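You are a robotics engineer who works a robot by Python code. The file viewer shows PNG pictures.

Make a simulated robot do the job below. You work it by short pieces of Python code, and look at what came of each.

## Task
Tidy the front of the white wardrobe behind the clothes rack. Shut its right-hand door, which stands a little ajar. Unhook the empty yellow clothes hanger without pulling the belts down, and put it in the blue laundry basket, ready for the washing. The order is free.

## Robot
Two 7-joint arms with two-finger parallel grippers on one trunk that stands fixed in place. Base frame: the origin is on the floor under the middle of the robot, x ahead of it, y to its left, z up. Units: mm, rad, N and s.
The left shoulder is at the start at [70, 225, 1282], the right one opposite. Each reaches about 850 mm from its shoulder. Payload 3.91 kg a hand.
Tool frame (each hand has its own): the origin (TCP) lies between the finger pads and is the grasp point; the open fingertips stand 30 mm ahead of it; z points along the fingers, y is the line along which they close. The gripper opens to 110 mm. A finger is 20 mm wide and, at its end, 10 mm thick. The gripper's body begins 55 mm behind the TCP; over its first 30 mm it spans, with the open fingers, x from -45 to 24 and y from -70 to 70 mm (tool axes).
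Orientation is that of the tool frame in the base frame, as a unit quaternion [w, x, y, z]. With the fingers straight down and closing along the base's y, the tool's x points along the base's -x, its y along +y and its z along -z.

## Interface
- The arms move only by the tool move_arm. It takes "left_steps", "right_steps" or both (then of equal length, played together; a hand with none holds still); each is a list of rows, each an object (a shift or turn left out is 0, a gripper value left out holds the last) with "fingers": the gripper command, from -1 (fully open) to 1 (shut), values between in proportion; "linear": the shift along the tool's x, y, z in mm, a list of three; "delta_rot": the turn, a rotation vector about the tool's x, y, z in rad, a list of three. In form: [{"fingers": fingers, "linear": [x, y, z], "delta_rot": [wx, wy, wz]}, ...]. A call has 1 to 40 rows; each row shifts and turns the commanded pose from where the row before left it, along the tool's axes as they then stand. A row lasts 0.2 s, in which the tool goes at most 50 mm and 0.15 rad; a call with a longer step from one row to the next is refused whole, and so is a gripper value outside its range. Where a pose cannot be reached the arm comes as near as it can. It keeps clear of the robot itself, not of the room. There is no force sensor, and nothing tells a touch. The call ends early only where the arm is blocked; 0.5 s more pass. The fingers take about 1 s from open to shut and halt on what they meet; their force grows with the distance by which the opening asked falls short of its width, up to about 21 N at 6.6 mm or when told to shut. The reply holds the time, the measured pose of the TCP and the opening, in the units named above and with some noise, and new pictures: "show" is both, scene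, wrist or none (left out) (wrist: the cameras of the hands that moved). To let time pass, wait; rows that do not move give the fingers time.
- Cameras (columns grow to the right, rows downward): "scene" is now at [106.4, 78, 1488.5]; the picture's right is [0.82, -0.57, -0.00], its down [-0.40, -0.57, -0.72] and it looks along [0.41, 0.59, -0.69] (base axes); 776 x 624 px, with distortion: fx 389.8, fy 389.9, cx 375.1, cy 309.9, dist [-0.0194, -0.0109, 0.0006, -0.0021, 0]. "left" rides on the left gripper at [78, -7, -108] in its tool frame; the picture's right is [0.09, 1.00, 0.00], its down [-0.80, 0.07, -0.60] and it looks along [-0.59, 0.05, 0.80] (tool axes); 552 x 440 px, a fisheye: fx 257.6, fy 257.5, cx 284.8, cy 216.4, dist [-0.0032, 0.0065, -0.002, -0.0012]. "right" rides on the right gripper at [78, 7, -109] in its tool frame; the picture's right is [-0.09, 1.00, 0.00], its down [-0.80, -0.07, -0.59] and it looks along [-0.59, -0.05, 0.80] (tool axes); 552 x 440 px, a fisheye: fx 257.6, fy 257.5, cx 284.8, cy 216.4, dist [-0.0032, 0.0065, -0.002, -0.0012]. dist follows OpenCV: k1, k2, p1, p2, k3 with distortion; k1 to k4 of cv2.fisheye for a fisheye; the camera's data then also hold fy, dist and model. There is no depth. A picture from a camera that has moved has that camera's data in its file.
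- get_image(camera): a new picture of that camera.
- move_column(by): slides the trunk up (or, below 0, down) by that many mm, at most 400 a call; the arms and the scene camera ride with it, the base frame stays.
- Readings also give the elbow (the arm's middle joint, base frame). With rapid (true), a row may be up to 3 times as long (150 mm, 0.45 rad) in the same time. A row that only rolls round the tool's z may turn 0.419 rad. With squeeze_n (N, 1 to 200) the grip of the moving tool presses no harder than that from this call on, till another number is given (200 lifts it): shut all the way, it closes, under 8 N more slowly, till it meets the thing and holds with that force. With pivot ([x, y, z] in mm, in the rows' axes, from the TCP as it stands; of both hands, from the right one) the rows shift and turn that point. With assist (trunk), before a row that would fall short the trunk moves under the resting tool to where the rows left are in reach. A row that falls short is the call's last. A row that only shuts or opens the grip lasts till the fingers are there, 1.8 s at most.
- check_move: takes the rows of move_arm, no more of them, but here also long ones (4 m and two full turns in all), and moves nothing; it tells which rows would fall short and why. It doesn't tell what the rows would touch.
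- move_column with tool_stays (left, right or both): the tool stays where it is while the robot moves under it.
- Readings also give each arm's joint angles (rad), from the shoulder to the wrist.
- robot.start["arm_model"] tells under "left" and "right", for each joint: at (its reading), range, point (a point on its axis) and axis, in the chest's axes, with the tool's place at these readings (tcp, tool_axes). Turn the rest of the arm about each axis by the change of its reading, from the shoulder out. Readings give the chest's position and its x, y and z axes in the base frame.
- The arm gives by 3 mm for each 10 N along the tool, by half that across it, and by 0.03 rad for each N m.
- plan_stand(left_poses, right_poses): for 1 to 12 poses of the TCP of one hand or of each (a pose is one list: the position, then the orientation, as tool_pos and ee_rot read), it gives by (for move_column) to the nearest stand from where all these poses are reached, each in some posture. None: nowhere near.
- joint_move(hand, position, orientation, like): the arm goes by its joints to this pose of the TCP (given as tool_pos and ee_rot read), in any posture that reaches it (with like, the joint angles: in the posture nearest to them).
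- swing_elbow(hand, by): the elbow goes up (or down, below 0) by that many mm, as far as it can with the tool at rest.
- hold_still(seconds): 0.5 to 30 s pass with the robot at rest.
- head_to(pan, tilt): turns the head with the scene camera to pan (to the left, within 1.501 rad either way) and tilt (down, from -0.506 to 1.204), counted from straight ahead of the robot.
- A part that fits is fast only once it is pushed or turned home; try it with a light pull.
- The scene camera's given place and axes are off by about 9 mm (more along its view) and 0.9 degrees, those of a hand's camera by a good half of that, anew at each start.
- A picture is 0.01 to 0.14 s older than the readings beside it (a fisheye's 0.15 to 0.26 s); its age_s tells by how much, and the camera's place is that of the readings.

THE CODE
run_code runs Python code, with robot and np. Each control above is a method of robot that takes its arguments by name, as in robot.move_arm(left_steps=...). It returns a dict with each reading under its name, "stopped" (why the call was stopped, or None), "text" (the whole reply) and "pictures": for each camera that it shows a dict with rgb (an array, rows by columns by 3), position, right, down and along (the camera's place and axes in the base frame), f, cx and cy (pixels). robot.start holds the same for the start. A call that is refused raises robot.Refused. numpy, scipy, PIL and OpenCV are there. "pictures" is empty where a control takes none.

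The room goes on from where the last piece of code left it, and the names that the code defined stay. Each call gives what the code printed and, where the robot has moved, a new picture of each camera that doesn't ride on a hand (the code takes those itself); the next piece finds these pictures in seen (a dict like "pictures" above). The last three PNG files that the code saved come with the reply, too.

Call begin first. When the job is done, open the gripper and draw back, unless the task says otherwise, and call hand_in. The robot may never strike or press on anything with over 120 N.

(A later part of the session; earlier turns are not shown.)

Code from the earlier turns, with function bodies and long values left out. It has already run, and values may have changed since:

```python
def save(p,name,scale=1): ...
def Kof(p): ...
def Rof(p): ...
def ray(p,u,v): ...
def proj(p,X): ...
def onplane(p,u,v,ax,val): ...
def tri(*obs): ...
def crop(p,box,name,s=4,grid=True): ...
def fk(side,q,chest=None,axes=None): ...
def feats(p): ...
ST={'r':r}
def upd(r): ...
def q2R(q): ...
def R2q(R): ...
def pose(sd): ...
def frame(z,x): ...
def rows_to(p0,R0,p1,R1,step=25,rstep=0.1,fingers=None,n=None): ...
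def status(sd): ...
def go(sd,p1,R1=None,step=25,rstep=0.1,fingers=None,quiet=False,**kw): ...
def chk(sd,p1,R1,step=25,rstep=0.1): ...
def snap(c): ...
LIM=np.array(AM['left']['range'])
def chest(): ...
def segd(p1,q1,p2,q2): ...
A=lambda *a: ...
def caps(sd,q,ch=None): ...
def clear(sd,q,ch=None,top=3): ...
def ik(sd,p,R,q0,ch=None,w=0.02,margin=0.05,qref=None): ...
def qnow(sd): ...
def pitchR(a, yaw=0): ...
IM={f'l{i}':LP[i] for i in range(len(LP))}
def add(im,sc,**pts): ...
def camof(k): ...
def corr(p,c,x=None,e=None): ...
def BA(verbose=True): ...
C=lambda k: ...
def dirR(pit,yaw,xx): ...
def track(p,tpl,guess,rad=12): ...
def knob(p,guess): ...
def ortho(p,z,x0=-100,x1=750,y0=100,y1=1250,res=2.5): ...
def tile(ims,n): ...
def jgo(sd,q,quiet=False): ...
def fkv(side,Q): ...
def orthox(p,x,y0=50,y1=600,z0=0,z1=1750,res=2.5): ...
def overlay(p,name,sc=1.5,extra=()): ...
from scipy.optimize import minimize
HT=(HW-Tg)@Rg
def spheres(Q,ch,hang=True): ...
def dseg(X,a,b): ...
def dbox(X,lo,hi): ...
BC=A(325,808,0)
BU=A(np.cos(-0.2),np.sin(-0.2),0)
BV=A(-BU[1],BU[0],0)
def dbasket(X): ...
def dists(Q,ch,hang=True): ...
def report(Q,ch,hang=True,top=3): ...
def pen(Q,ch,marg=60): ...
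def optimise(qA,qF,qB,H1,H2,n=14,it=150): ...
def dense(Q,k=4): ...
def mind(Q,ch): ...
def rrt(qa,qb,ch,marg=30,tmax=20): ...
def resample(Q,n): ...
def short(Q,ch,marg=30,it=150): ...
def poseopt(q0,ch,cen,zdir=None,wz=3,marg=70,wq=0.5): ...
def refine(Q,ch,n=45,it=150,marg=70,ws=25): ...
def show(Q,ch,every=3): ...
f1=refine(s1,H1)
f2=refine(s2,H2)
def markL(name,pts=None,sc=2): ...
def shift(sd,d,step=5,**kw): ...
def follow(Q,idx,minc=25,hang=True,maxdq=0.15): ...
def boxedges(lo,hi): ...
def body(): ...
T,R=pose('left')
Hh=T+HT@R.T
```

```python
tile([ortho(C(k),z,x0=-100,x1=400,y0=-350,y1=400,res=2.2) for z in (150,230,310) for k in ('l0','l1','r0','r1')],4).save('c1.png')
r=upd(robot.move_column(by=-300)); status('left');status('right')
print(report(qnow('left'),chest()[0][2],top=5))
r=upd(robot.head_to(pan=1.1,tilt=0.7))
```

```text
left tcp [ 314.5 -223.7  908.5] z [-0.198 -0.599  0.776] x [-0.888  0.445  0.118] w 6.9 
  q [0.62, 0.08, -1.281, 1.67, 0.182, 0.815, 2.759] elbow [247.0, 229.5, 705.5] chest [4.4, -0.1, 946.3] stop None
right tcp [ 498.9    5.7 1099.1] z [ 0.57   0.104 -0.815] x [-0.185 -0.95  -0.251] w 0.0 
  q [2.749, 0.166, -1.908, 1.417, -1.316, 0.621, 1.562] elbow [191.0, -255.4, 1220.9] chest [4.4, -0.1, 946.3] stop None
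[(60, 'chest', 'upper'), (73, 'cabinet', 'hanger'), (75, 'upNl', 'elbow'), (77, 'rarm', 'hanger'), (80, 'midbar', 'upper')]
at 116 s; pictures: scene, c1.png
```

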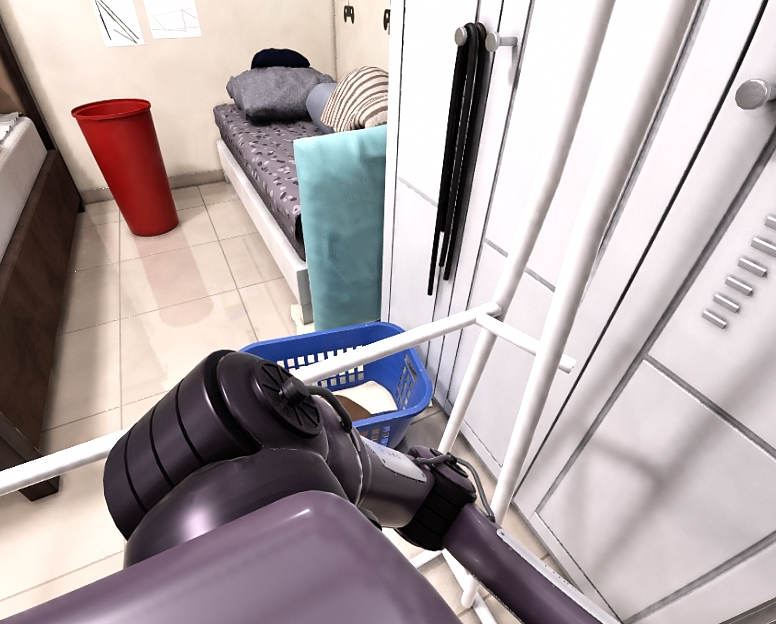

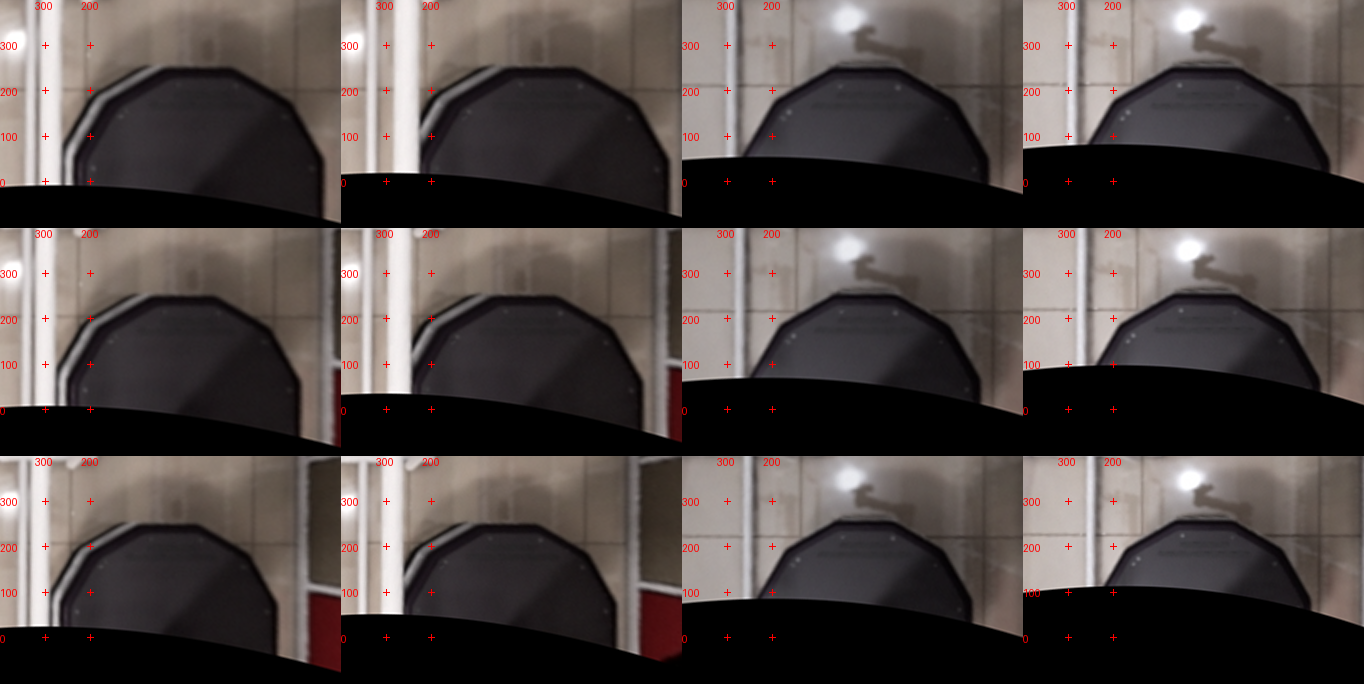

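```python
r=upd(robot.move_column(by=-150)); status('left'); p=snap('scene'); save(p,'c1.png',1)
if not r['stopped']:
    r=upd(robot.move_column(by=float(630-chest()[0][2]))); status('left');status('right')
print(report(qnow('left'),chest()[0][2],top=5))
r=upd(robot.head_to(pan=1.1,tilt=0.45)); IM['o']=r['pictures']['scene']; overlay(C('o'),'c2.png',1.5)
```

```text
left tcp [ 314.1 -225.   757.6] z [-0.198 -0.599  0.776] x [-0.888  0.445  0.118] w 6.9 
  q [0.618, 0.08, -1.285, 1.669, 0.183, 0.819, 2.759] elbow [248.0, 229.1, 557.3] chest [2.3, 0.1, 797.3] stop None
left tcp [ 314.7 -224.8  591. ] z [-0.198 -0.599  0.776] x [-0.888  0.445  0.118] w 6.9 
  q [0.616, 0.08, -1.283, 1.663, 0.182, 0.824, 2.759] elbow [245.8, 227.6, 387.5] chest [1.7, -0.3, 632.2] stop None
right tcp [497.7   6.2 780.6] z [ 0.57   0.104 -0.815] x [-0.185 -0.95  -0.251] w 0.0 
  q [2.745, 0.168, -1.908, 1.426, -1.311, 0.616, 1.569] elbow [189.8, -258.0, 902.8] chest [1.7, -0.3, 632.2] stop None
[(19, 'base', 'elbow'), (60, 'chest', 'upper'), (72, 'cabinet', 'hanger'), (75, 'upNl', 'elbow'), (78, 'rarm', 'hanger')]
at 122 s; pictures: scene, c1.png, c2.png
```

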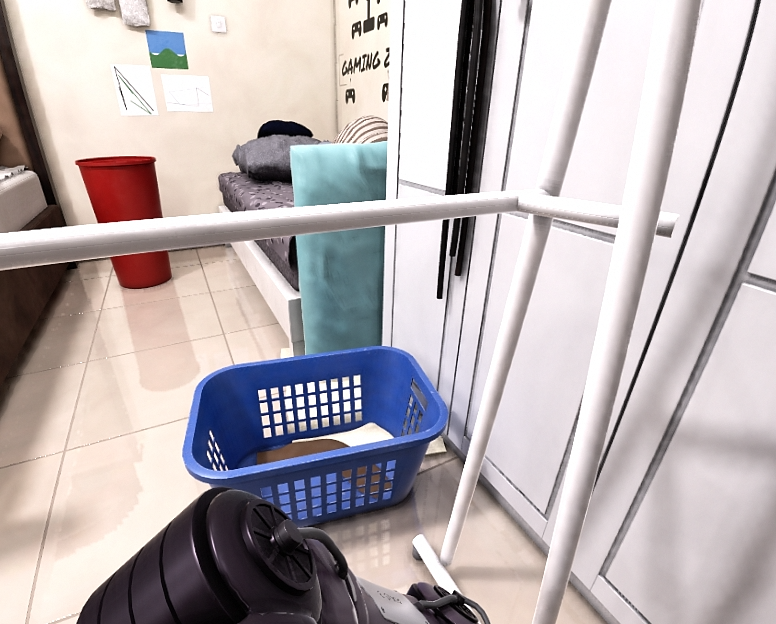

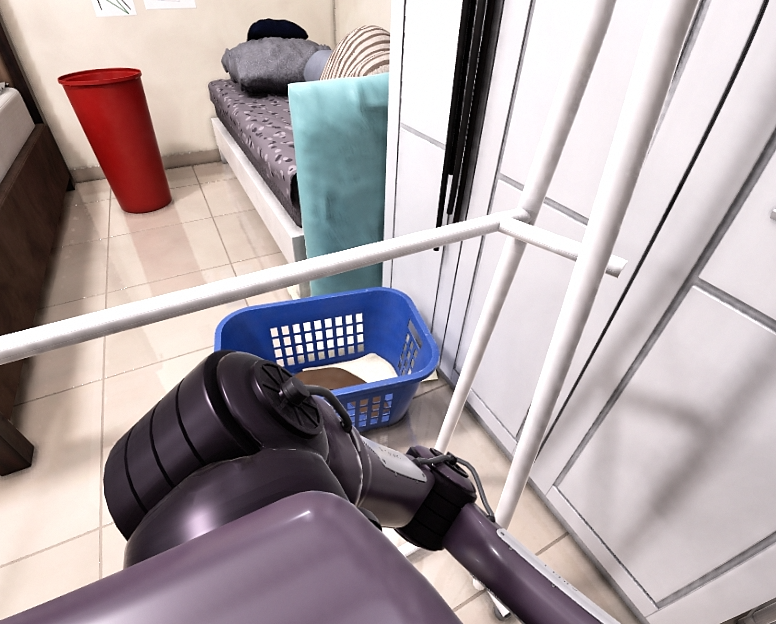

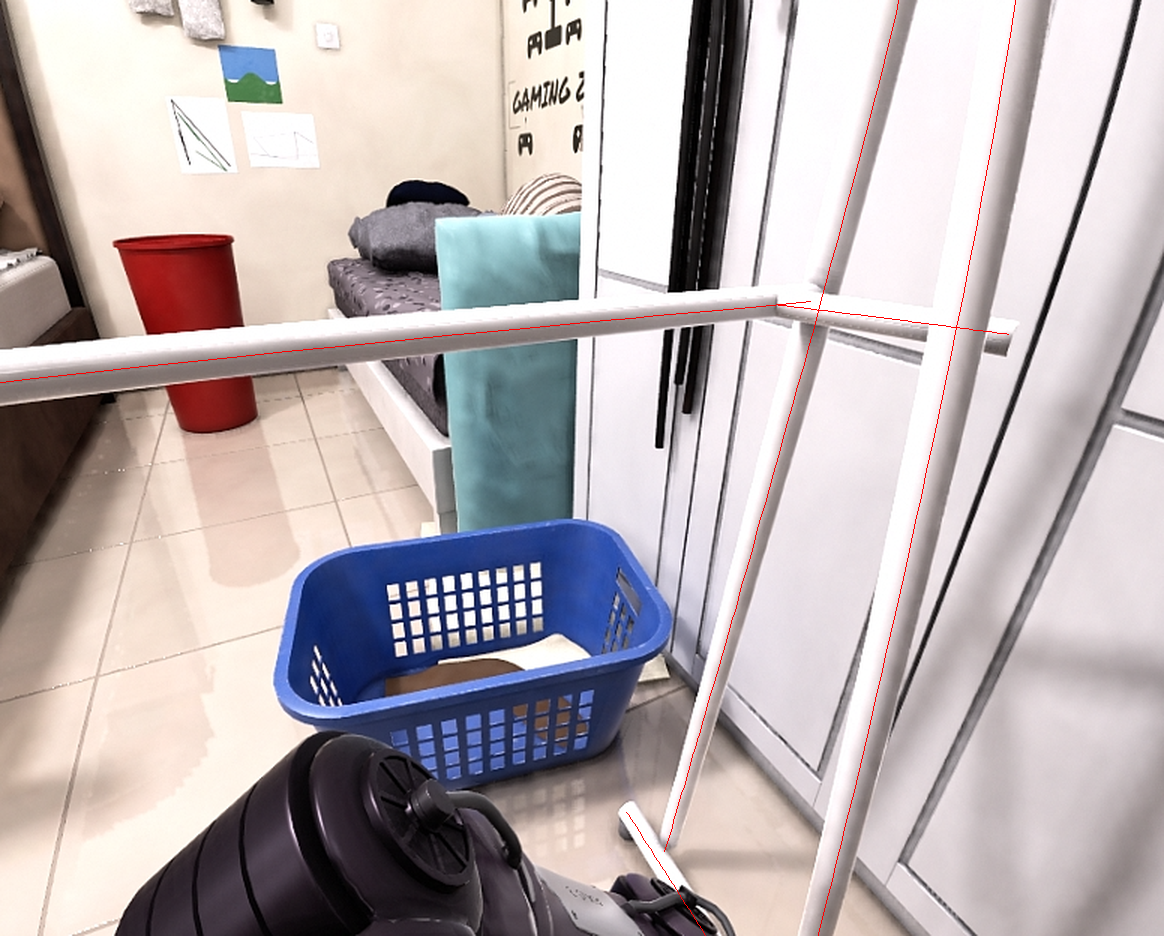

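```python
_d0=dists
def dists(Q,ch,hang=True):
    D,nm,P,R=_d0(Q,ch,hang); X,rad,nm,P,R=spheres(Q,ch,hang)
    D['base']=np.maximum(np.hypot(X[...,0],X[...,1])-275,X[...,2]-255)-rad
    Y=X.copy();Y[...,2]-=np.reshape(ch,(-1,1)); up=np.array([n in('upper',) for n in nm])*45
    D['chest']=dbox(Y,A(-30,-150,-185),A(155,150,100))-rad+up
    return D,nm,P,R
def ring(z):
    f=z/285; a,b=235+55*f-70,135+55*f-70; o=[]
    for k,(sa,sb) in enumerate(((1,1),(-1,1),(-1,-1),(1,-1))):
        for t in np.linspace(0,np.pi/2,5)+k*np.pi/2: o.append(BC+BU*(sa*a+70*np.cos(t))+BV*(sb*b+70*np.sin(t))+A(0,0,z))
    return [(a,b,0) for a,b in zip(o,o[1:]+o[:1])]
overlay(C('o'),'c1.png',1.5,ring(285)+ring(0)); overlay(C('l1'),'c2.png',2,ring(285)+ring(0))
H2=632
qB,c=poseopt(A(0.8,1.6,-1.1,1.2,-1.0,-0.1,1.2),H2,A(300,800,385),A(0.2,0.5,-0.84)); print(qB,report(qB,H2))
f2b=refine(np.r_[qnow('left')[None],f2[2:-2],qB[None]],H2,it=200); show(f2b,H2); print(report(dense(f2b),H2,top=6))
```

```text
[ 1.084  1.878 -1.309  1.417 -1.149 -0.194  1.271] [(69, 'midbar', 'upper'), (111, 'basket', 'hand'), (146, 'chest', 'upper')]
0 [ 0.62  0.08 -1.28  1.66  0.18  0.82  2.76] el [248. 231. 391.] tcp [ 312. -224.  593.] z [-0.2 -0.6  0.8] [(60, 'chest', 'upper'), (64, 'base', 'elbow')]
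3 [ 0.64  0.26 -1.37  1.75  0.16  0.79  2.56] el [250. 286. 400.] tcp [ 303. -198.  536.] z [-0.2 -0.7  0.7] [(54, 'chest', 'hanger'), (71, 'base', 'elbow')]
6 [ 0.67  0.45 -1.46  1.83  0.15  0.74  2.35] el [244. 339. 416.] tcp [ 300. -166.  475.] z [-0.2 -0.8  0.5] [(42, 'chest', 'hanger'), (60, 'base', 'w5')]
9 [ 0.68  0.63 -1.55  1.92  0.1   0.73  2.14] el [231. 387. 437.] tcp [ 277. -123.  426.] z [-0.2 -0.9  0.4] [(39, 'chest', 'hanger'), (43, 'base', 'w6')]
12 [ 0.7   0.81 -1.62  2.04  0.03  0.8   2.  ] el [212. 430. 464.] tcp [237. -73. 415.] z [-0.3 -0.9  0.3] [(40, 'base', 'w6'), (41, 'chest', 'hanger')]
15 [ 0.73  1.   -1.66  2.12 -0.03  0.92  1.93] el [188. 468. 500.] tcp [221. -15. 410.] z [-0.3 -0.9  0.3] [(40, 'base', 'w6'), (40, 'chest', 'hanger')]
18 [ 0.76  1.19 -1.7   2.16 -0.1   1.08  1.82] el [157. 497. 538.] tcp [209.  45. 408.] z [-0.3 -0.9  0.3] [(39, 'base', 'w6'), (42, 'chest', 'hand')]
21 [ 0.81  1.37 -1.69  2.1  -0.2   1.27  1.77] el [126. 516. 577.] tcp [228. 120. 399.] z [-0.3 -0.9  0.3] [(40, 'base', 'hand'), (56, 'chest', 'hanger')]
24 [ 0.86  1.54 -1.72  2.01 -0.34  1.43  1.72] el [ 91. 525. 611.] tcp [236. 202. 390.] z [-0.3 -0.9  0.2] [(41, 'base', 'hanger'), (77, 'chest', 'hanger')]
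27 [ 0.91  1.69 -1.74  1.88 -0.51  1.51  1.73] el [ 54. 526. 641.] tcp [246. 293. 377.] z [-0.1 -1.   0.1] [(64, 'base', 'hanger'), (71, 'upNl', 'hanger')]
30 [ 0.97  1.84 -1.67  1.71 -0.62  1.5   1.7 ] el [ 18. 520. 666.] tcp [277. 397. 388.] z [ 0.1 -1.  -0.1] [(65, 'upFl', 'hanger'), (69, 'basket', 'w6')]
33 [ 1.06  1.9  -1.52  1.54 -0.64  1.44  1.46] el [  2. 516. 672.] tcp [334. 487. 439.] z [ 0.4 -0.9 -0.3] [(67, 'basket', 'hanger'), (68, 'midbar', 'upper')]
36 [ 1.11  1.89 -1.37  1.48 -0.71  1.03  1.52] el [  4. 517. 670.] tcp [398. 557. 446.] z [ 0.6 -0.6 -0.5] [(70, 'midbar', 'upper'), (72, 'basket', 'hanger')]
39 [ 1.13  1.89 -1.28  1.42 -0.82  0.56  1.5 ] el [  4. 517. 670.] tcp [411. 654. 445.] z [ 0.6 -0.2 -0.7] [(69, 'basket', 'hanger'), (69, 'midbar', 'upper')]
42 [ 1.11  1.87 -1.29  1.42 -1.01  0.11  1.37] el [  8. 518. 670.] tcp [343. 719. 392.] z [ 0.3  0.2 -0.9] [(70, 'midbar', 'upper'), (84, 'basket', 'hanger')]
44 [ 1.08  1.88 -1.31  1.42 -1.15 -0.19  1.27] el [  8. 517. 671.] tcp [276. 758. 381.] z [ 0.1  0.4 -0.9] [(69, 'midbar', 'upper'), (111, 'basket', 'hand')]
[(32, 'base', 'hanger'), (38, 'chest', 'hanger'), (60, 'basket', 'hanger'), (60, 'upFl', 'hanger'), (64, 'upNl', 'hanger'), (68, 'midbar', 'upper')]
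at 122 s; pictures: c1.png, c2.png
```

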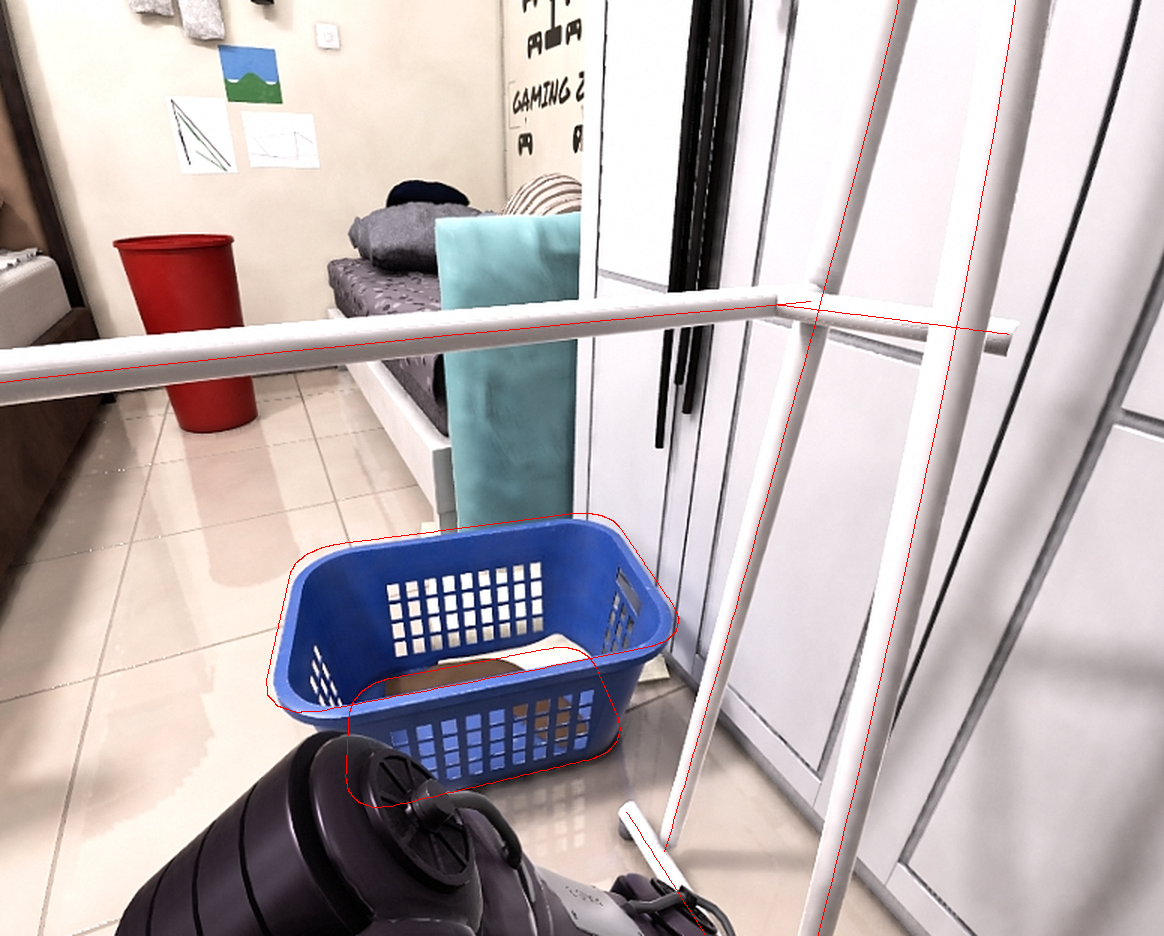

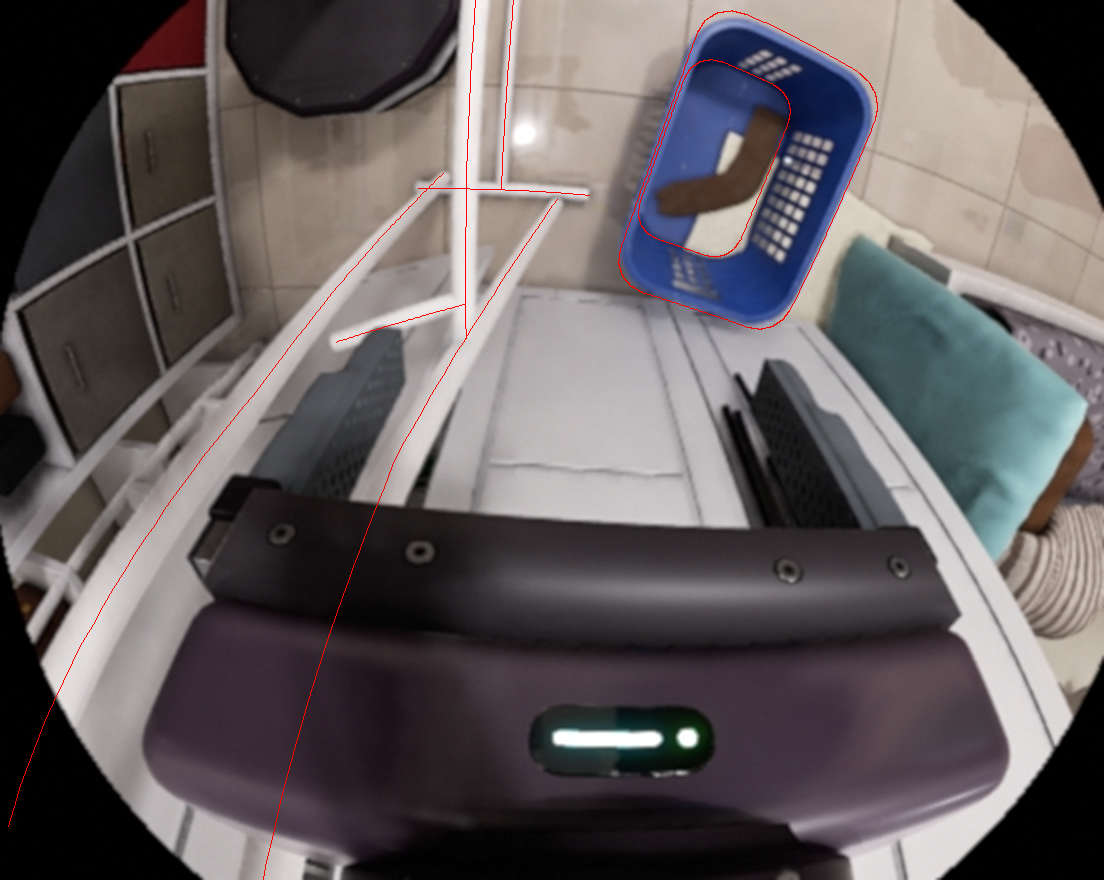

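```python
r=upd(robot.head_to(pan=0.6,tilt=0.9))
ok=follow(f2b,[3,6,8,10,12,15,18,21],minc=22)
IM['l21']=snap('left'); overlay(C('l21'),'c1.png',1.6)
```

```text
t 125.2 dq [-0.013 -0.003  0.025  0.001 -0.037 -0.001 -0.015]
    3 tcp [ 304.9 -198.1  533. ] w 6.9 ch 629 [(55, 'chest', 'hanger'), (67, 'base', 'elbow')]
  t 126.2 dq [-0.036  0.002  0.048  0.007 -0.062 -0.002 -0.034]
    6 tcp [ 301.  -165.8  471.7] w 6.9 ch 629 [(41, 'chest', 'hanger'), (59, 'base', 'w5')]
  t 127.3 dq [-0.032 -0.002  0.048 -0.    -0.057  0.005 -0.025]
    8 tcp [ 290.6 -138.4  435.4] w 6.9 ch 629 [(40, 'chest', 'hanger'), (47, 'base', 'w6')]
  t 128.2 dq [-0.029  0.005  0.041  0.005 -0.046 -0.003 -0.02 ]
    10 tcp [ 263.2 -107.7  412.7] w 6.9 ch 629 [(38, 'base', 'w6'), (40, 'chest', 'hanger')]
  t 129.1 dq [-0.033 -0.001  0.042 -0.002 -0.042  0.002 -0.024]
    12 tcp [238.5 -75.7 411.1] w 6.9 ch 629 [(36, 'base', 'w6'), (42, 'chest', 'hanger')]
  t 130.8 dq [-0.05  -0.002  0.063  0.003 -0.042 -0.01  -0.013]
    15 tcp [223.4 -17.9 407.6] w 6.9 ch 629 [(38, 'base', 'w6'), (39, 'chest', 'hanger')]
  t 131.9 dq [-0.056  0.     0.072 -0.002 -0.043  0.002 -0.017]
    18 tcp [210.   44.5 405. ] w 6.9 ch 629 [(37, 'base', 'w6'), (42, 'chest', 'hand')]
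  t 132.9 dq [-0.069  0.004  0.084  0.005 -0.037 -0.008 -0.019]
    21 tcp [229.1 118.5 394.3] w 6.9 ch 629 [(38, 'base', 'hand'), (56, 'chest', 'hanger')]
at 133 s; pictures: scene, c1.png
```

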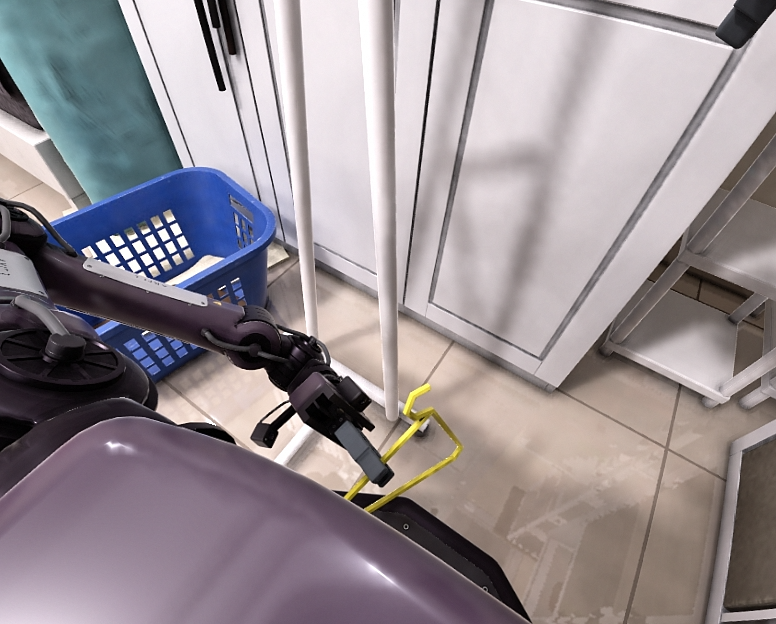

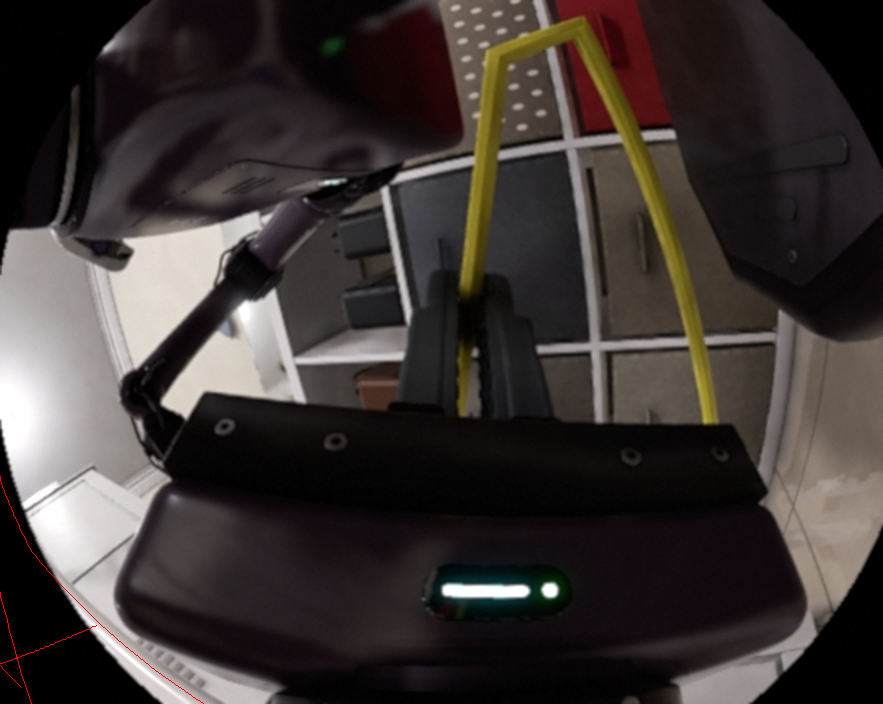

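```python
r=upd(robot.head_to(pan=1.0,tilt=0.6))
ok=follow(f2b,[23,25,27,29,31,33],minc=22,maxdq=0.2)
save(snap('scene'),'c2.png',1)
if ok: ok=follow(f2b,[35,37,39,41,44],minc=22,maxdq=0.2)
status('left')
IM['l22']=snap('left'); overlay(C('l22'),'c1.png',2,ring(285)+ring(0))
```

```text
t 135.1 dq [-0.089 -0.005  0.097 -0.004 -0.034 -0.001 -0.027]
    23 tcp [236.5 173.2 389.4] w 6.9 ch 630 [(34, 'base', 'hanger'), (64, 'chest', 'hanger')]
  t 136.5 dq [-0.142 -0.002  0.137 -0.002  0.015  0.005  0.008]
    25 tcp [234.2 228.9 381.7] w 6.9 ch 630 [(33, 'base', 'hanger'), (67, 'upNl', 'hanger')]
  t 137.3 dq [-0.085  0.013  0.072  0.016  0.077 -0.003  0.061]
    27 tcp [247.4 291.9 372.6] w 6.9 ch 627 [(62, 'base', 'hanger'), (70, 'upNl', 'hanger')]
  t 138.2 dq [-0.004 -0.002  0.002 -0.003  0.013 -0.001  0.005]
    29 tcp [271.2 360.4 378.3] w 6.9 ch 628 [(64, 'basket', 'w6'), (82, 'midbar', 'upper')]
  t 139.1 dq [-0.018  0.012 -0.003  0.01   0.082  0.004  0.066]
    31 tcp [283.6 439.2 386.1] w 6.9 ch 628 [(65, 'basket', 'hand'), (68, 'upFl', 'hanger')]
  t 140.0 dq [-0.008  0.009 -0.008  0.005  0.059  0.004  0.041]
    33 tcp [334.4 487.8 431.8] w 6.9 ch 628 [(63, 'basket', 'hanger'), (70, 'upFl', 'hanger')]
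  t 141.0 dq [-0.004 -0.001 -0.003  0.     0.014 -0.     0.009]
    35 tcp [380.5 530.2 435.6] w 6.9 ch 631 [(67, 'basket', 'hanger'), (70, 'midbar', 'upper')]
  t 142.0 dq [-0.037  0.007  0.017  0.008  0.034  0.005  0.019]
    37 tcp [414.9 586.7 447.8] w 6.9 ch 631 [(68, 'midbar', 'upper'), (69, 'basket', 'hanger')]
  t 143.1 dq [-0.055  0.006  0.039  0.002  0.022  0.013  0.02 ]
    39 tcp [412.5 654.  437. ] w 6.9 ch 627 [(68, 'basket', 'hanger'), (71, 'midbar', 'upper')]
  t 144.2 dq [-0.05   0.01   0.005  0.009  0.047  0.015  0.017]
    41 tcp [369.2 698.8 394.7] w 6.9 ch 632 [(67, 'midbar', 'upper'), (69, 'basket', 'hanger')]
  t 145.5 dq [-0.089  0.014  0.058  0.016  0.02   0.025  0.021]
    44 tcp [276.3 756.5 375.8] w 6.9 ch 629 [(66, 'midbar', 'upper'), (110, 'basket', 'hand')]
left tcp [276.3 756.5 375.8] z [ 0.066  0.419 -0.906] x [-0.988 -0.099 -0.117] w 6.9 
  q [0.995, 1.892, -1.251, 1.433, -1.129, -0.169, 1.292] elbow [7.4, 514.3, 674.5] chest [1.4, 0.2, 628.6] stop None
at 146 s; pictures: scene, c2.png, c1.png
```

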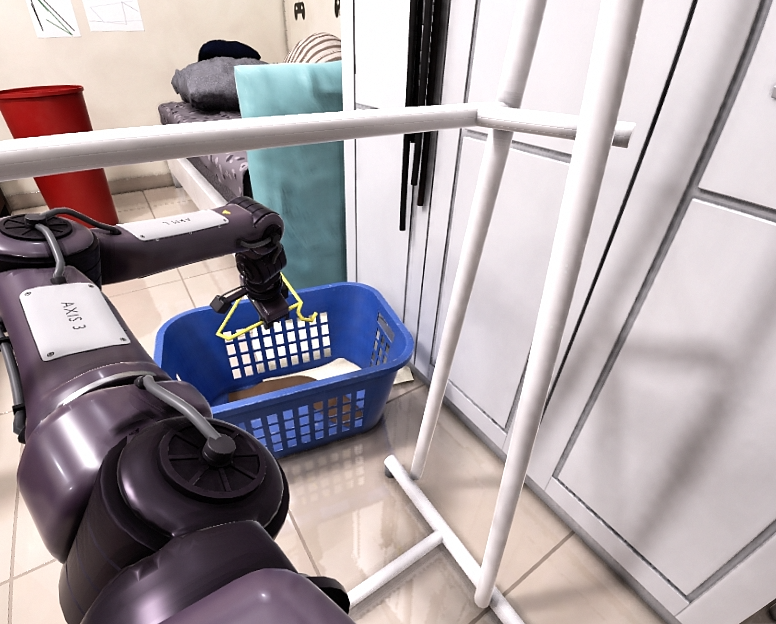

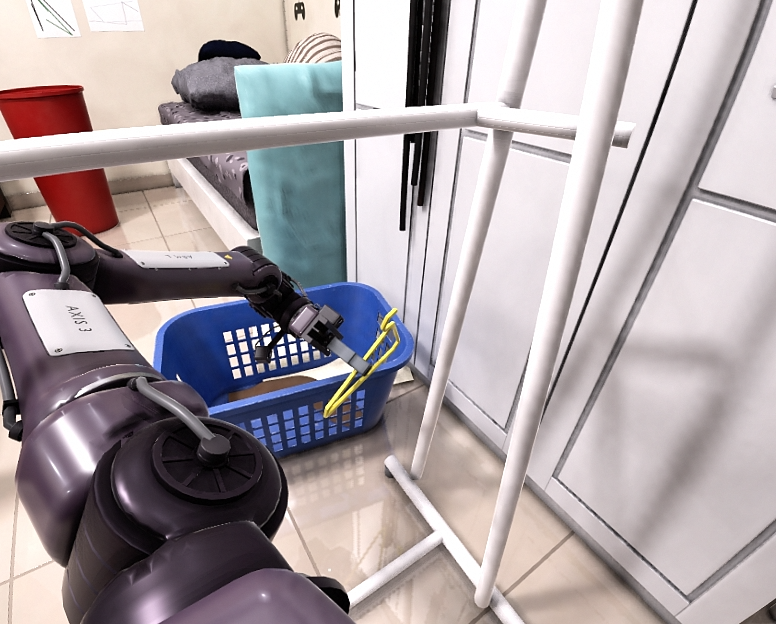

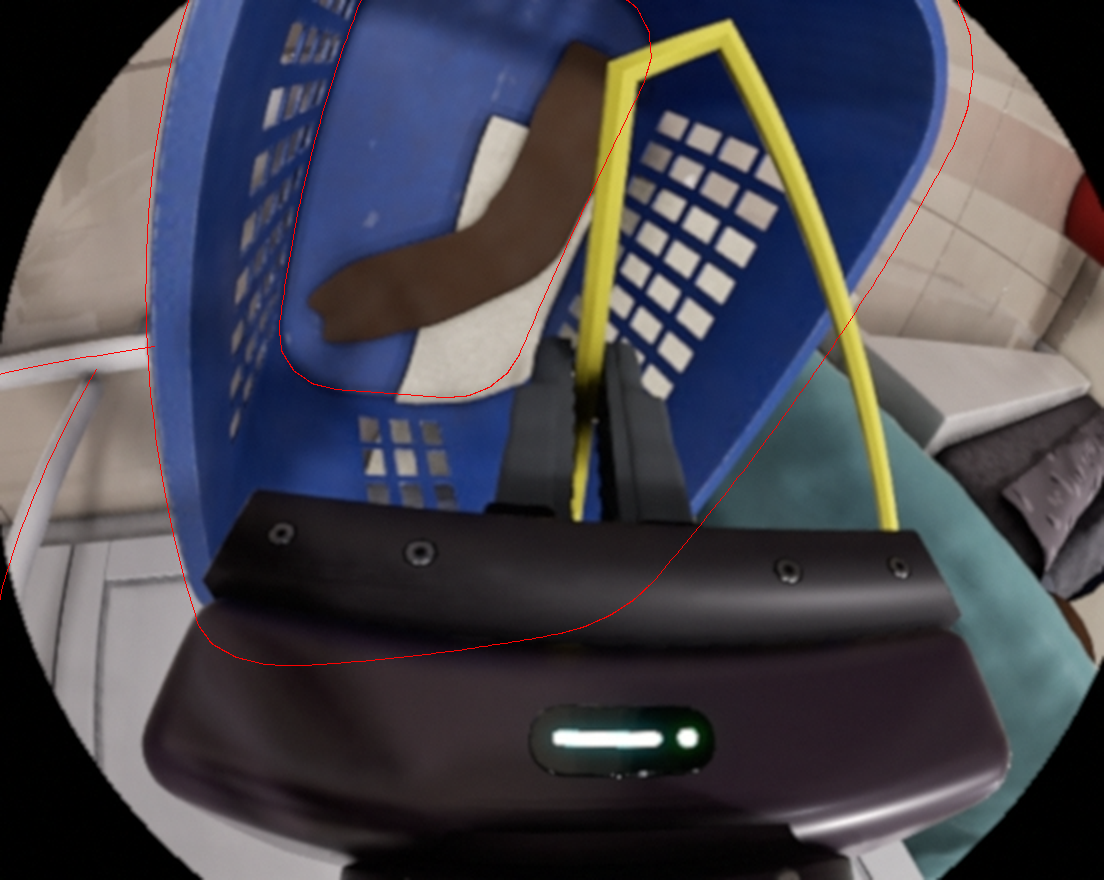

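```python
def dbasket(X):
    a=np.abs((X-BC)@BU);b=np.abs((X-BC)@BV);z=X[...,2];f=np.clip(z/280,0,1)
    qa=a-(240+32*f-80);qb=b-(142+35*f-80); d2=np.hypot(np.maximum(qa,0),np.maximum(qb,0))+np.minimum(np.maximum(qa,qb),0)-80
    return np.hypot(d2,np.maximum(z-280,0))-10
print('cloth corner',tri((C('l22'),494/2,116/2),(C('l0'),356.5,63.5),(C('o'),440/1.5,661/1.5)))
print('sock end',tri((C('l22'),577/2,42/2),(C('l0'),370,52),(C('l1'),606/1.6,87/1.6)))
def finalopt(q0,ch,zlow=35,wz=6):
    def f(x):
        Q=x+np.r_[np.zeros((1,7)),np.eye(7)*1e-4]; c=pen(Q,np.full(8,ch),50); X,rad,nm,P,R=spheres(Q,ch)
        hz=X[:,-len(HT):,2]; low=-8*np.log(np.exp(-hz/8).sum(1)); cc=X[:,-len(HT):].mean(1)
        c=c+((hz.min(1)-zlow)/6)**2+((hz.mean(1)-zlow)/25)**2+(((cc[:,:2]-A(310,810))/A(60,40))**2).sum(1)+0.1*((Q-q0)**2).sum(1)
        return c[0],(c[1:]-c[0])/1e-4
    so=minimize(f,q0,jac=True,method='L-BFGS-B',bounds=[(a+0.15,b-0.15) for a,b in LIM]); return so.x,so.fun
FIN=[]
for q7 in (-1.3,-0.6,0.3,1.2,2.0,2.8):
    q,c=finalopt(A(0.5,1.4,-1.0,0.7,-0.8,0.2,q7),510); X,rad,nm,P,R=spheres(q[None],510); h=X[0,-len(HT):]
    print(q.round(2),round(c,1),report(q,510,top=1),P[0,7].round(),R[0][:,2].round(2),h.min(0).round(),h.max(0).round()); FIN.append(q)
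```

```text
cloth corner (array([242.697, 779.834, 186.815]), [14.3, 5.6, 9.0])
sock end (array([174.196, 884.747,  25.118]), [4.7, 1.6, 6.1])
[ 0.54  1.31 -0.86  0.51 -1.   -0.12 -1.13] 2.6 [(38, 'basket', 'hanger')] [267. 820.  94.] [-0.06  0.34 -0.94] [200. 716.  35.] [385. 912. 104.]
[ 0.65  1.2  -0.85  0.23 -1.01 -0.07 -0.69] 3.5 [(33, 'basket', 'fore')] [260. 824.  81.] [-0.01  0.28 -0.96] [228. 726.  36.] [419. 924.  91.]
[ 0.68  1.22 -0.95  0.31 -1.02 -0.12 -0.42] 3.0 [(34, 'basket', 'fore')] [256. 824.  86.] [-0.1   0.32 -0.94] [210. 731.  36.] [413. 920. 102.]
[ 0.39  1.38 -1.07  0.49 -0.89  0.78  0.88] 7.5 [(15, 'basket', 'hand')] [255. 764.  85.] [ 0.3  -0.12 -0.95] [166. 718.  36.] [355. 908. 104.]
[ 0.79  1.12 -0.89  0.19 -0.99 -0.13  2.83] 4.3 [(26, 'basket', 'fore')] [316. 806.  78.] [ 0.03  0.29 -0.96] [160. 729.  37.] [376. 905.  90.]
[ 0.76  1.18 -0.86  0.21 -1.02  0.13  2.82] 2.1 [(41, 'basket', 'fore')] [333. 797.  93.] [ 0.23  0.17 -0.96] [184. 713.  35.] [395. 899.  89.]
at 146 s; pictures: none, as the robot has not moved
```

```python
qE=FIN[5]
qC,c=poseopt(A(0.8,1.7,-1.0,1.2,-1.15,0.0,2.8),630,A(300,805,370),A(0.15,0.3,-0.94),wz=10); print(qC,report(qC,630))
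print('roll',report(np.linspace(qnow('left'),qC,20),629))
print('trunk',report(np.tile(qC,(15,1)),np.linspace(630,508,15)))
f3=refine(np.linspace(qC,qE,10),510,n=13,marg=50,it=120); show(f3,510,2); print(report(dense(f3),510))
print(clear('right',qnow('right'),ch=508))
```

```text
[ 0.829  1.666 -0.934  1.053 -1.2   -0.063  2.813] [(70, 'basket', 'hanger'), (85, 'midbar', 'upper'), (149, 'chest', 'upper')]
roll [(64, 'basket', 'hanger'), (66, 'midbar', 'upper'), (146, 'chest', 'upper')]
trunk [(40, 'basket', 'hanger'), (85, 'midbar', 'upper'), (149, 'chest', 'upper')]
0 [ 0.83  1.67 -0.93  1.05 -1.2  -0.06  2.81] el [ 68. 526. 529.] tcp [340. 780. 266.] z [ 0.2  0.3 -0.9] [(40, 'basket', 'hanger'), (149, 'chest', 'upper')]
2 [ 0.82  1.59 -0.91  0.91 -1.17 -0.03  2.83] el [ 85. 526. 513.] tcp [347. 793. 247.] z [ 0.2  0.3 -0.9] [(50, 'basket', 'hand'), (149, 'chest', 'upper')]
4 [ 0.81  1.51 -0.9   0.76 -1.15  0.    2.84] el [103. 524. 497.] tcp [351. 799. 222.] z [ 0.2  0.2 -0.9] [(50, 'basket', 'hand'), (148, 'chest', 'upper')]
6 [ 0.8   1.43 -0.89  0.63 -1.14  0.04  2.85] el [120. 520. 479.] tcp [353. 799. 191.] z [ 0.2  0.2 -1. ] [(50, 'basket', 'hand'), (147, 'chest', 'upper')]
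8 [ 0.78  1.34 -0.88  0.49 -1.11  0.07  2.85] el [138. 514. 461.] tcp [351. 797. 157.] z [ 0.2  0.2 -1. ] [(50, 'basket', 'hanger'), (145, 'chest', 'upper')]
10 [ 0.77  1.26 -0.87  0.35 -1.07  0.1   2.83] el [153. 507. 444.] tcp [345. 796. 124.] z [ 0.2  0.2 -1. ] [(50, 'basket', 'hanger'), (140, 'base', 'upper')]
12 [ 0.76  1.18 -0.86  0.21 -1.02  0.13  2.82] el [167. 497. 427.] tcp [333. 797.  93.] z [ 0.2  0.2 -1. ] [(41, 'basket', 'fore'), (136, 'base', 'upper')]
[(40, 'basket', 'hanger'), (136, 'base', 'upper'), (140, 'chest', 'upper')]
[(125, 'elbow', 'cabinet'), (129, 'body', 'wardrobe'), (133, 'upper', 'cabinet')]
at 146 s; pictures: none, as the robot has not moved
```

```python
Qr=np.linspace(qnow('left'),qC,4)
ok=follow(Qr,[1,2,3],minc=30,maxdq=0.2)
print(report(np.tile(qnow('left'),(15,1)),np.linspace(630,510,15)), ST['r']['trunk travel left (down, up)'])
IM['l23']=snap('left'); overlay(C('l23'),'c1.png',1.6,ring(285)+ring(0))
if ok and report(np.tile(qnow('left'),(15,1)),np.linspace(630,510,15))[0][0]>28:
    r=upd(robot.move_column(by=-118)); status('left'); print(report(qnow('left'),chest()[0][2]))
IM['l24']=snap('left'); overlay(C('l24'),'c2.png',1.6,ring(285)+ring(0))
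```

```text
t 146.8 dq [-0.032  0.003  0.014 -0.     0.013  0.017  0.009]
    1 tcp [302.2 769.1 383.2] w 6.9 ch 629 [(70, 'midbar', 'upper'), (84, 'basket', 'hanger')]
  t 147.9 dq [ 0.004 -0.001  0.002 -0.004 -0.001  0.001 -0.002]
    2 tcp [324.8 776.8 386.6] w 6.9 ch 629 [(67, 'basket', 'hanger'), (78, 'midbar', 'upper')]
  t 149.0 dq [ 0.106 -0.011 -0.08  -0.015 -0.015 -0.017 -0.02 ]
    3 tcp [341.3 779.3 379.8] w 6.9 ch 629 [(70, 'basket', 'hanger'), (88, 'midbar', 'upper')]
[(41, 'basket', 'hanger'), (87, 'midbar', 'upper'), (149, 'chest', 'upper')] [-124.0, 816.0]
left tcp [341.7 778.8 263.3] z [ 0.163  0.304 -0.938] x [ 0.274 -0.928 -0.253] w 6.9 
  q [0.955, 1.655, -1.026, 1.04, -1.22, -0.087, 2.798] elbow [70.3, 525.8, 525.4] chest [1.8, 1.3, 511.5] stop None
[(41, 'basket', 'hanger'), (149, 'chest', 'upper'), (158, 'head', 'upper')]
at 151 s; pictures: scene, c1.png, c2.png
```

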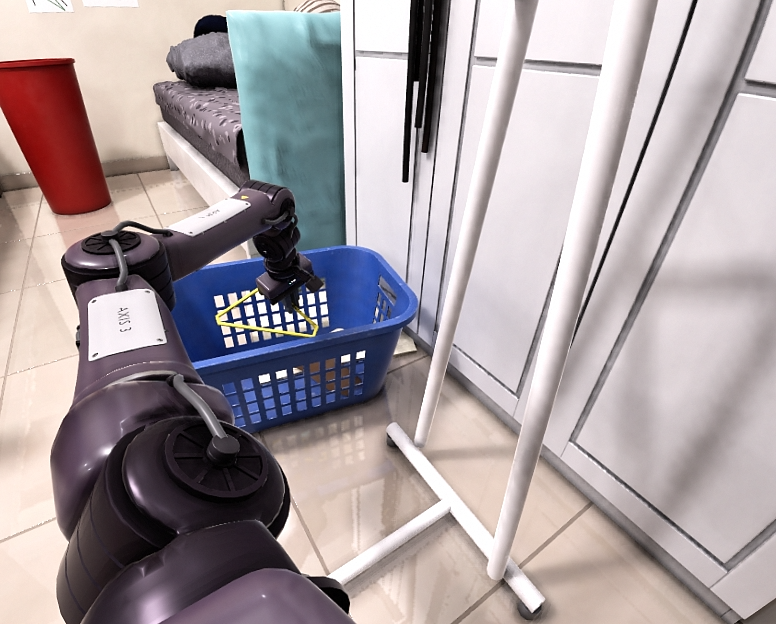

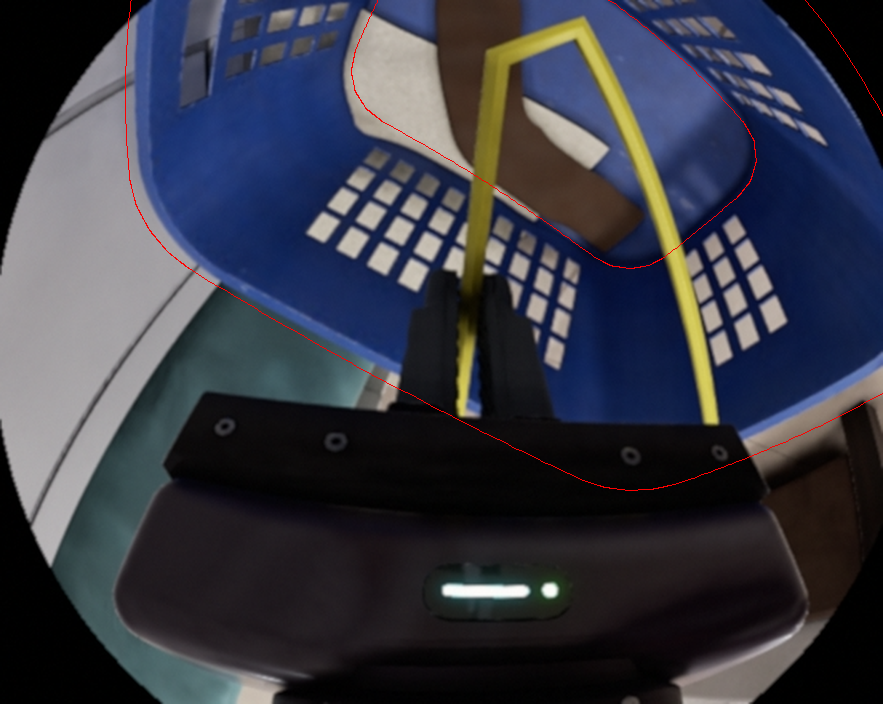

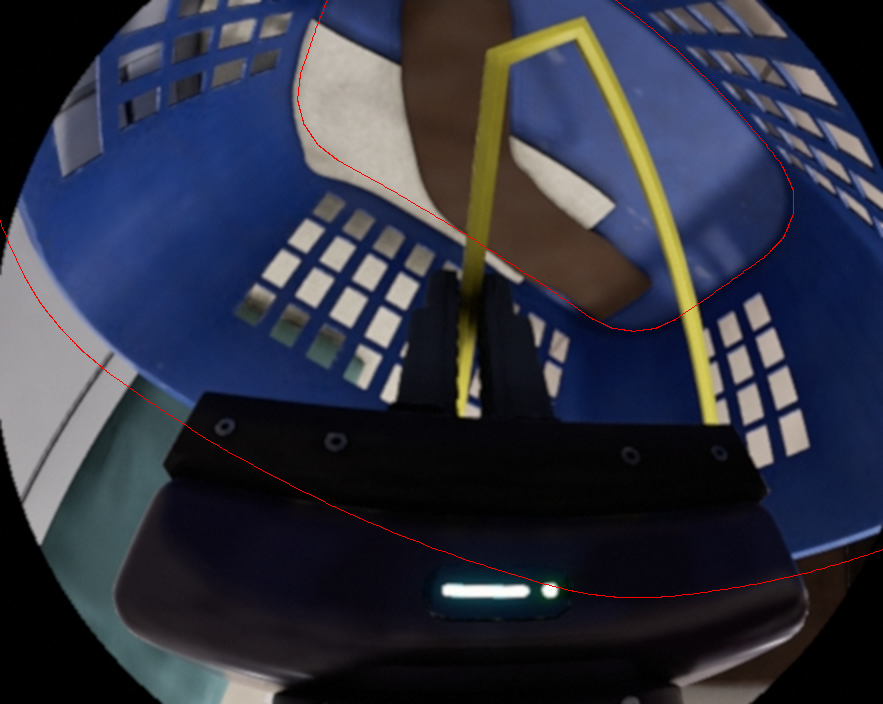

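```python
print('cloth corner',tri((C('l22'),494/2,116/2),(C('l23'),608/1.6,148/1.6),(C('l24'),614/1.6,205/1.6),(C('l0'),356.5,63.5)))
print('sock end',tri((C('l22'),577/2,42/2),(C('l23'),644/1.6,213/1.6),(C('l24'),651/1.6,283/1.6),(C('l0'),370,52)))
print('cloth corner2',tri((C('l22'),397/2,401/2),(C('l23'),362/1.6,10/1.6),(C('l24'),313/1.6,20/1.6),(C('l0'),336,116.5)))
ok=follow(f3,[2,4,6,8],minc=30,maxdq=0.25); status('left')
T,R=pose('left'); Hh=T+HT@R.T; print(Hh.min(0),Hh.max(0))
IM['l25']=snap('left'); overlay(C('l25'),'c1.png',1.6,ring(285)+ring(0))
```

```text
cloth corner (array([249.766, 828.892,   7.66 ]), [3.0, 5.6, 2.3, 1.1])
sock end (array([170.077, 885.647,   9.844]), [5.4, 10.1, 1.9, 4.9])
cloth corner2 (array([557.313, 765.486,  13.652]), [0.3, 6.5, 3.4, 3.1])
  t 152.0 dq [ 0.122 -0.002 -0.116  0.005 -0.002 -0.008  0.   ]
    2 tcp [348.8 791.5 241.9] w 6.9 ch 512 [(50, 'basket', 'hand'), (149, 'chest', 'upper')]
  t 152.9 dq [ 0.108  0.008 -0.141  0.011  0.02   0.024  0.017]
    4 tcp [351.4 799.9 215.7] w 6.9 ch 512 [(50, 'basket', 'hand'), (148, 'chest', 'upper')]
  t 153.9 dq [-0.048 -0.019  0.102 -0.026 -0.018 -0.046 -0.04 ]
    6 tcp [352.8 800.  185.4] w 6.9 ch 512 [(49, 'basket', 'hanger'), (147, 'chest', 'upper')]
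  t 155.3 dq [-0.047 -0.008  0.099 -0.013 -0.011 -0.039 -0.035]
    8 tcp [350.5 796.6 151.4] w 6.9 ch 512 [(50, 'basket', 'hanger'), (145, 'chest', 'upper')]
left tcp [350.5 796.6 151.4] z [ 0.232  0.169 -0.958] x [ 0.57  -0.822 -0.007] w 6.9 
  q [0.737, 1.332, -0.778, 0.476, -1.122, 0.033, 2.81] elbow [137.2, 511.8, 460.4] chest [1.8, 1.3, 511.9] stop None
[198.639 707.176  95.682] [403.853 901.966 150.225]
at 155 s; pictures: scene, c1.png
```

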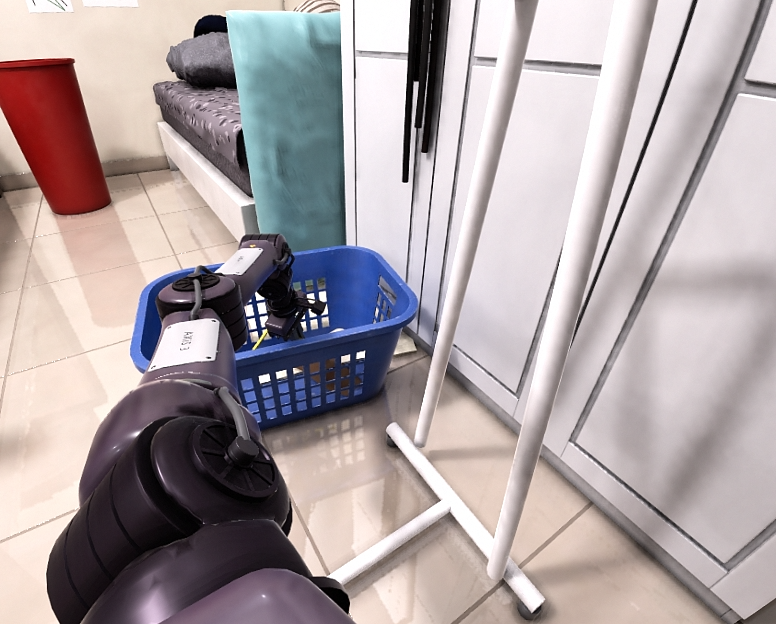

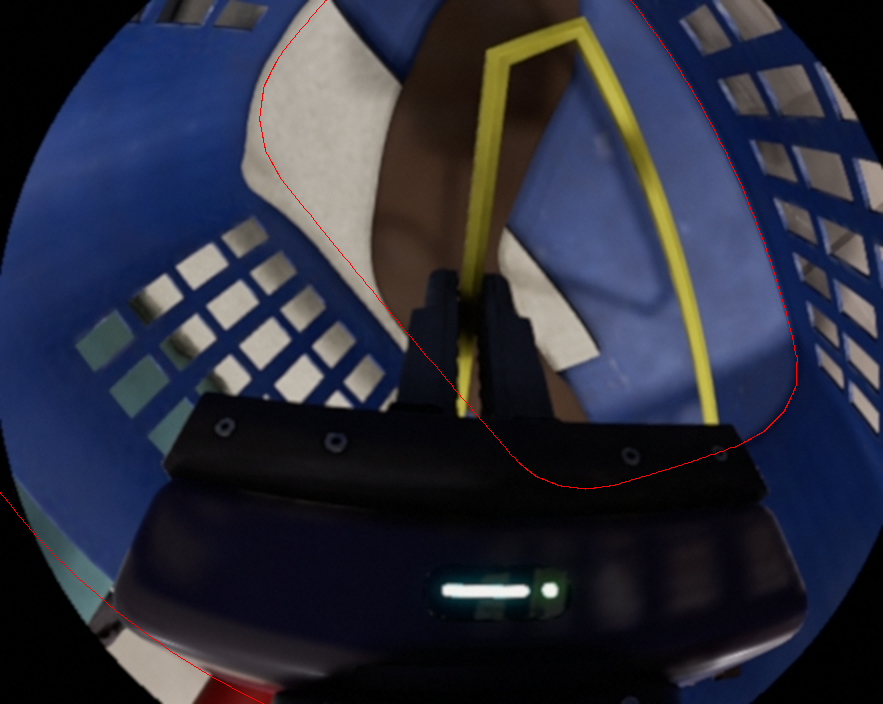

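```python
q,c=finalopt(qE,512,zlow=26); X,rad,nm,P,R=spheres(q[None],512); h=X[0,-len(HT):]
print(q.round(2),report(q,512,top=2),P[0,7].round(),R[0][:,2].round(2),h.min(0).round(),h.max(0).round())
off=pose('left')[0]-spheres(qnow('left')[None],512)[3][0,7]; print(off)
print(report(np.linspace(qnow('left'),q,10),512))
Tt=P[0,7]+off; Rt=R[0]; print((Tt+HT@Rt.T).min(0))
c=chk('left',Tt,Rt,step=8)
```

```text
[ 0.72  1.18 -0.82  0.19 -1.01  0.19  2.8 ] [(38, 'basket', 'fore'), (135, 'base', 'upper')] [330. 797.  91.] [ 0.28  0.15 -0.95] [184. 712.  26.] [392. 898.  84.]
[-0.347 -0.717 -7.259]
[(38, 'basket', 'fore'), (135, 'base', 'upper'), (140, 'chest', 'upper')]
[183.701 711.762  18.544]
every row is in reach
at 155 s; pictures: scene
```

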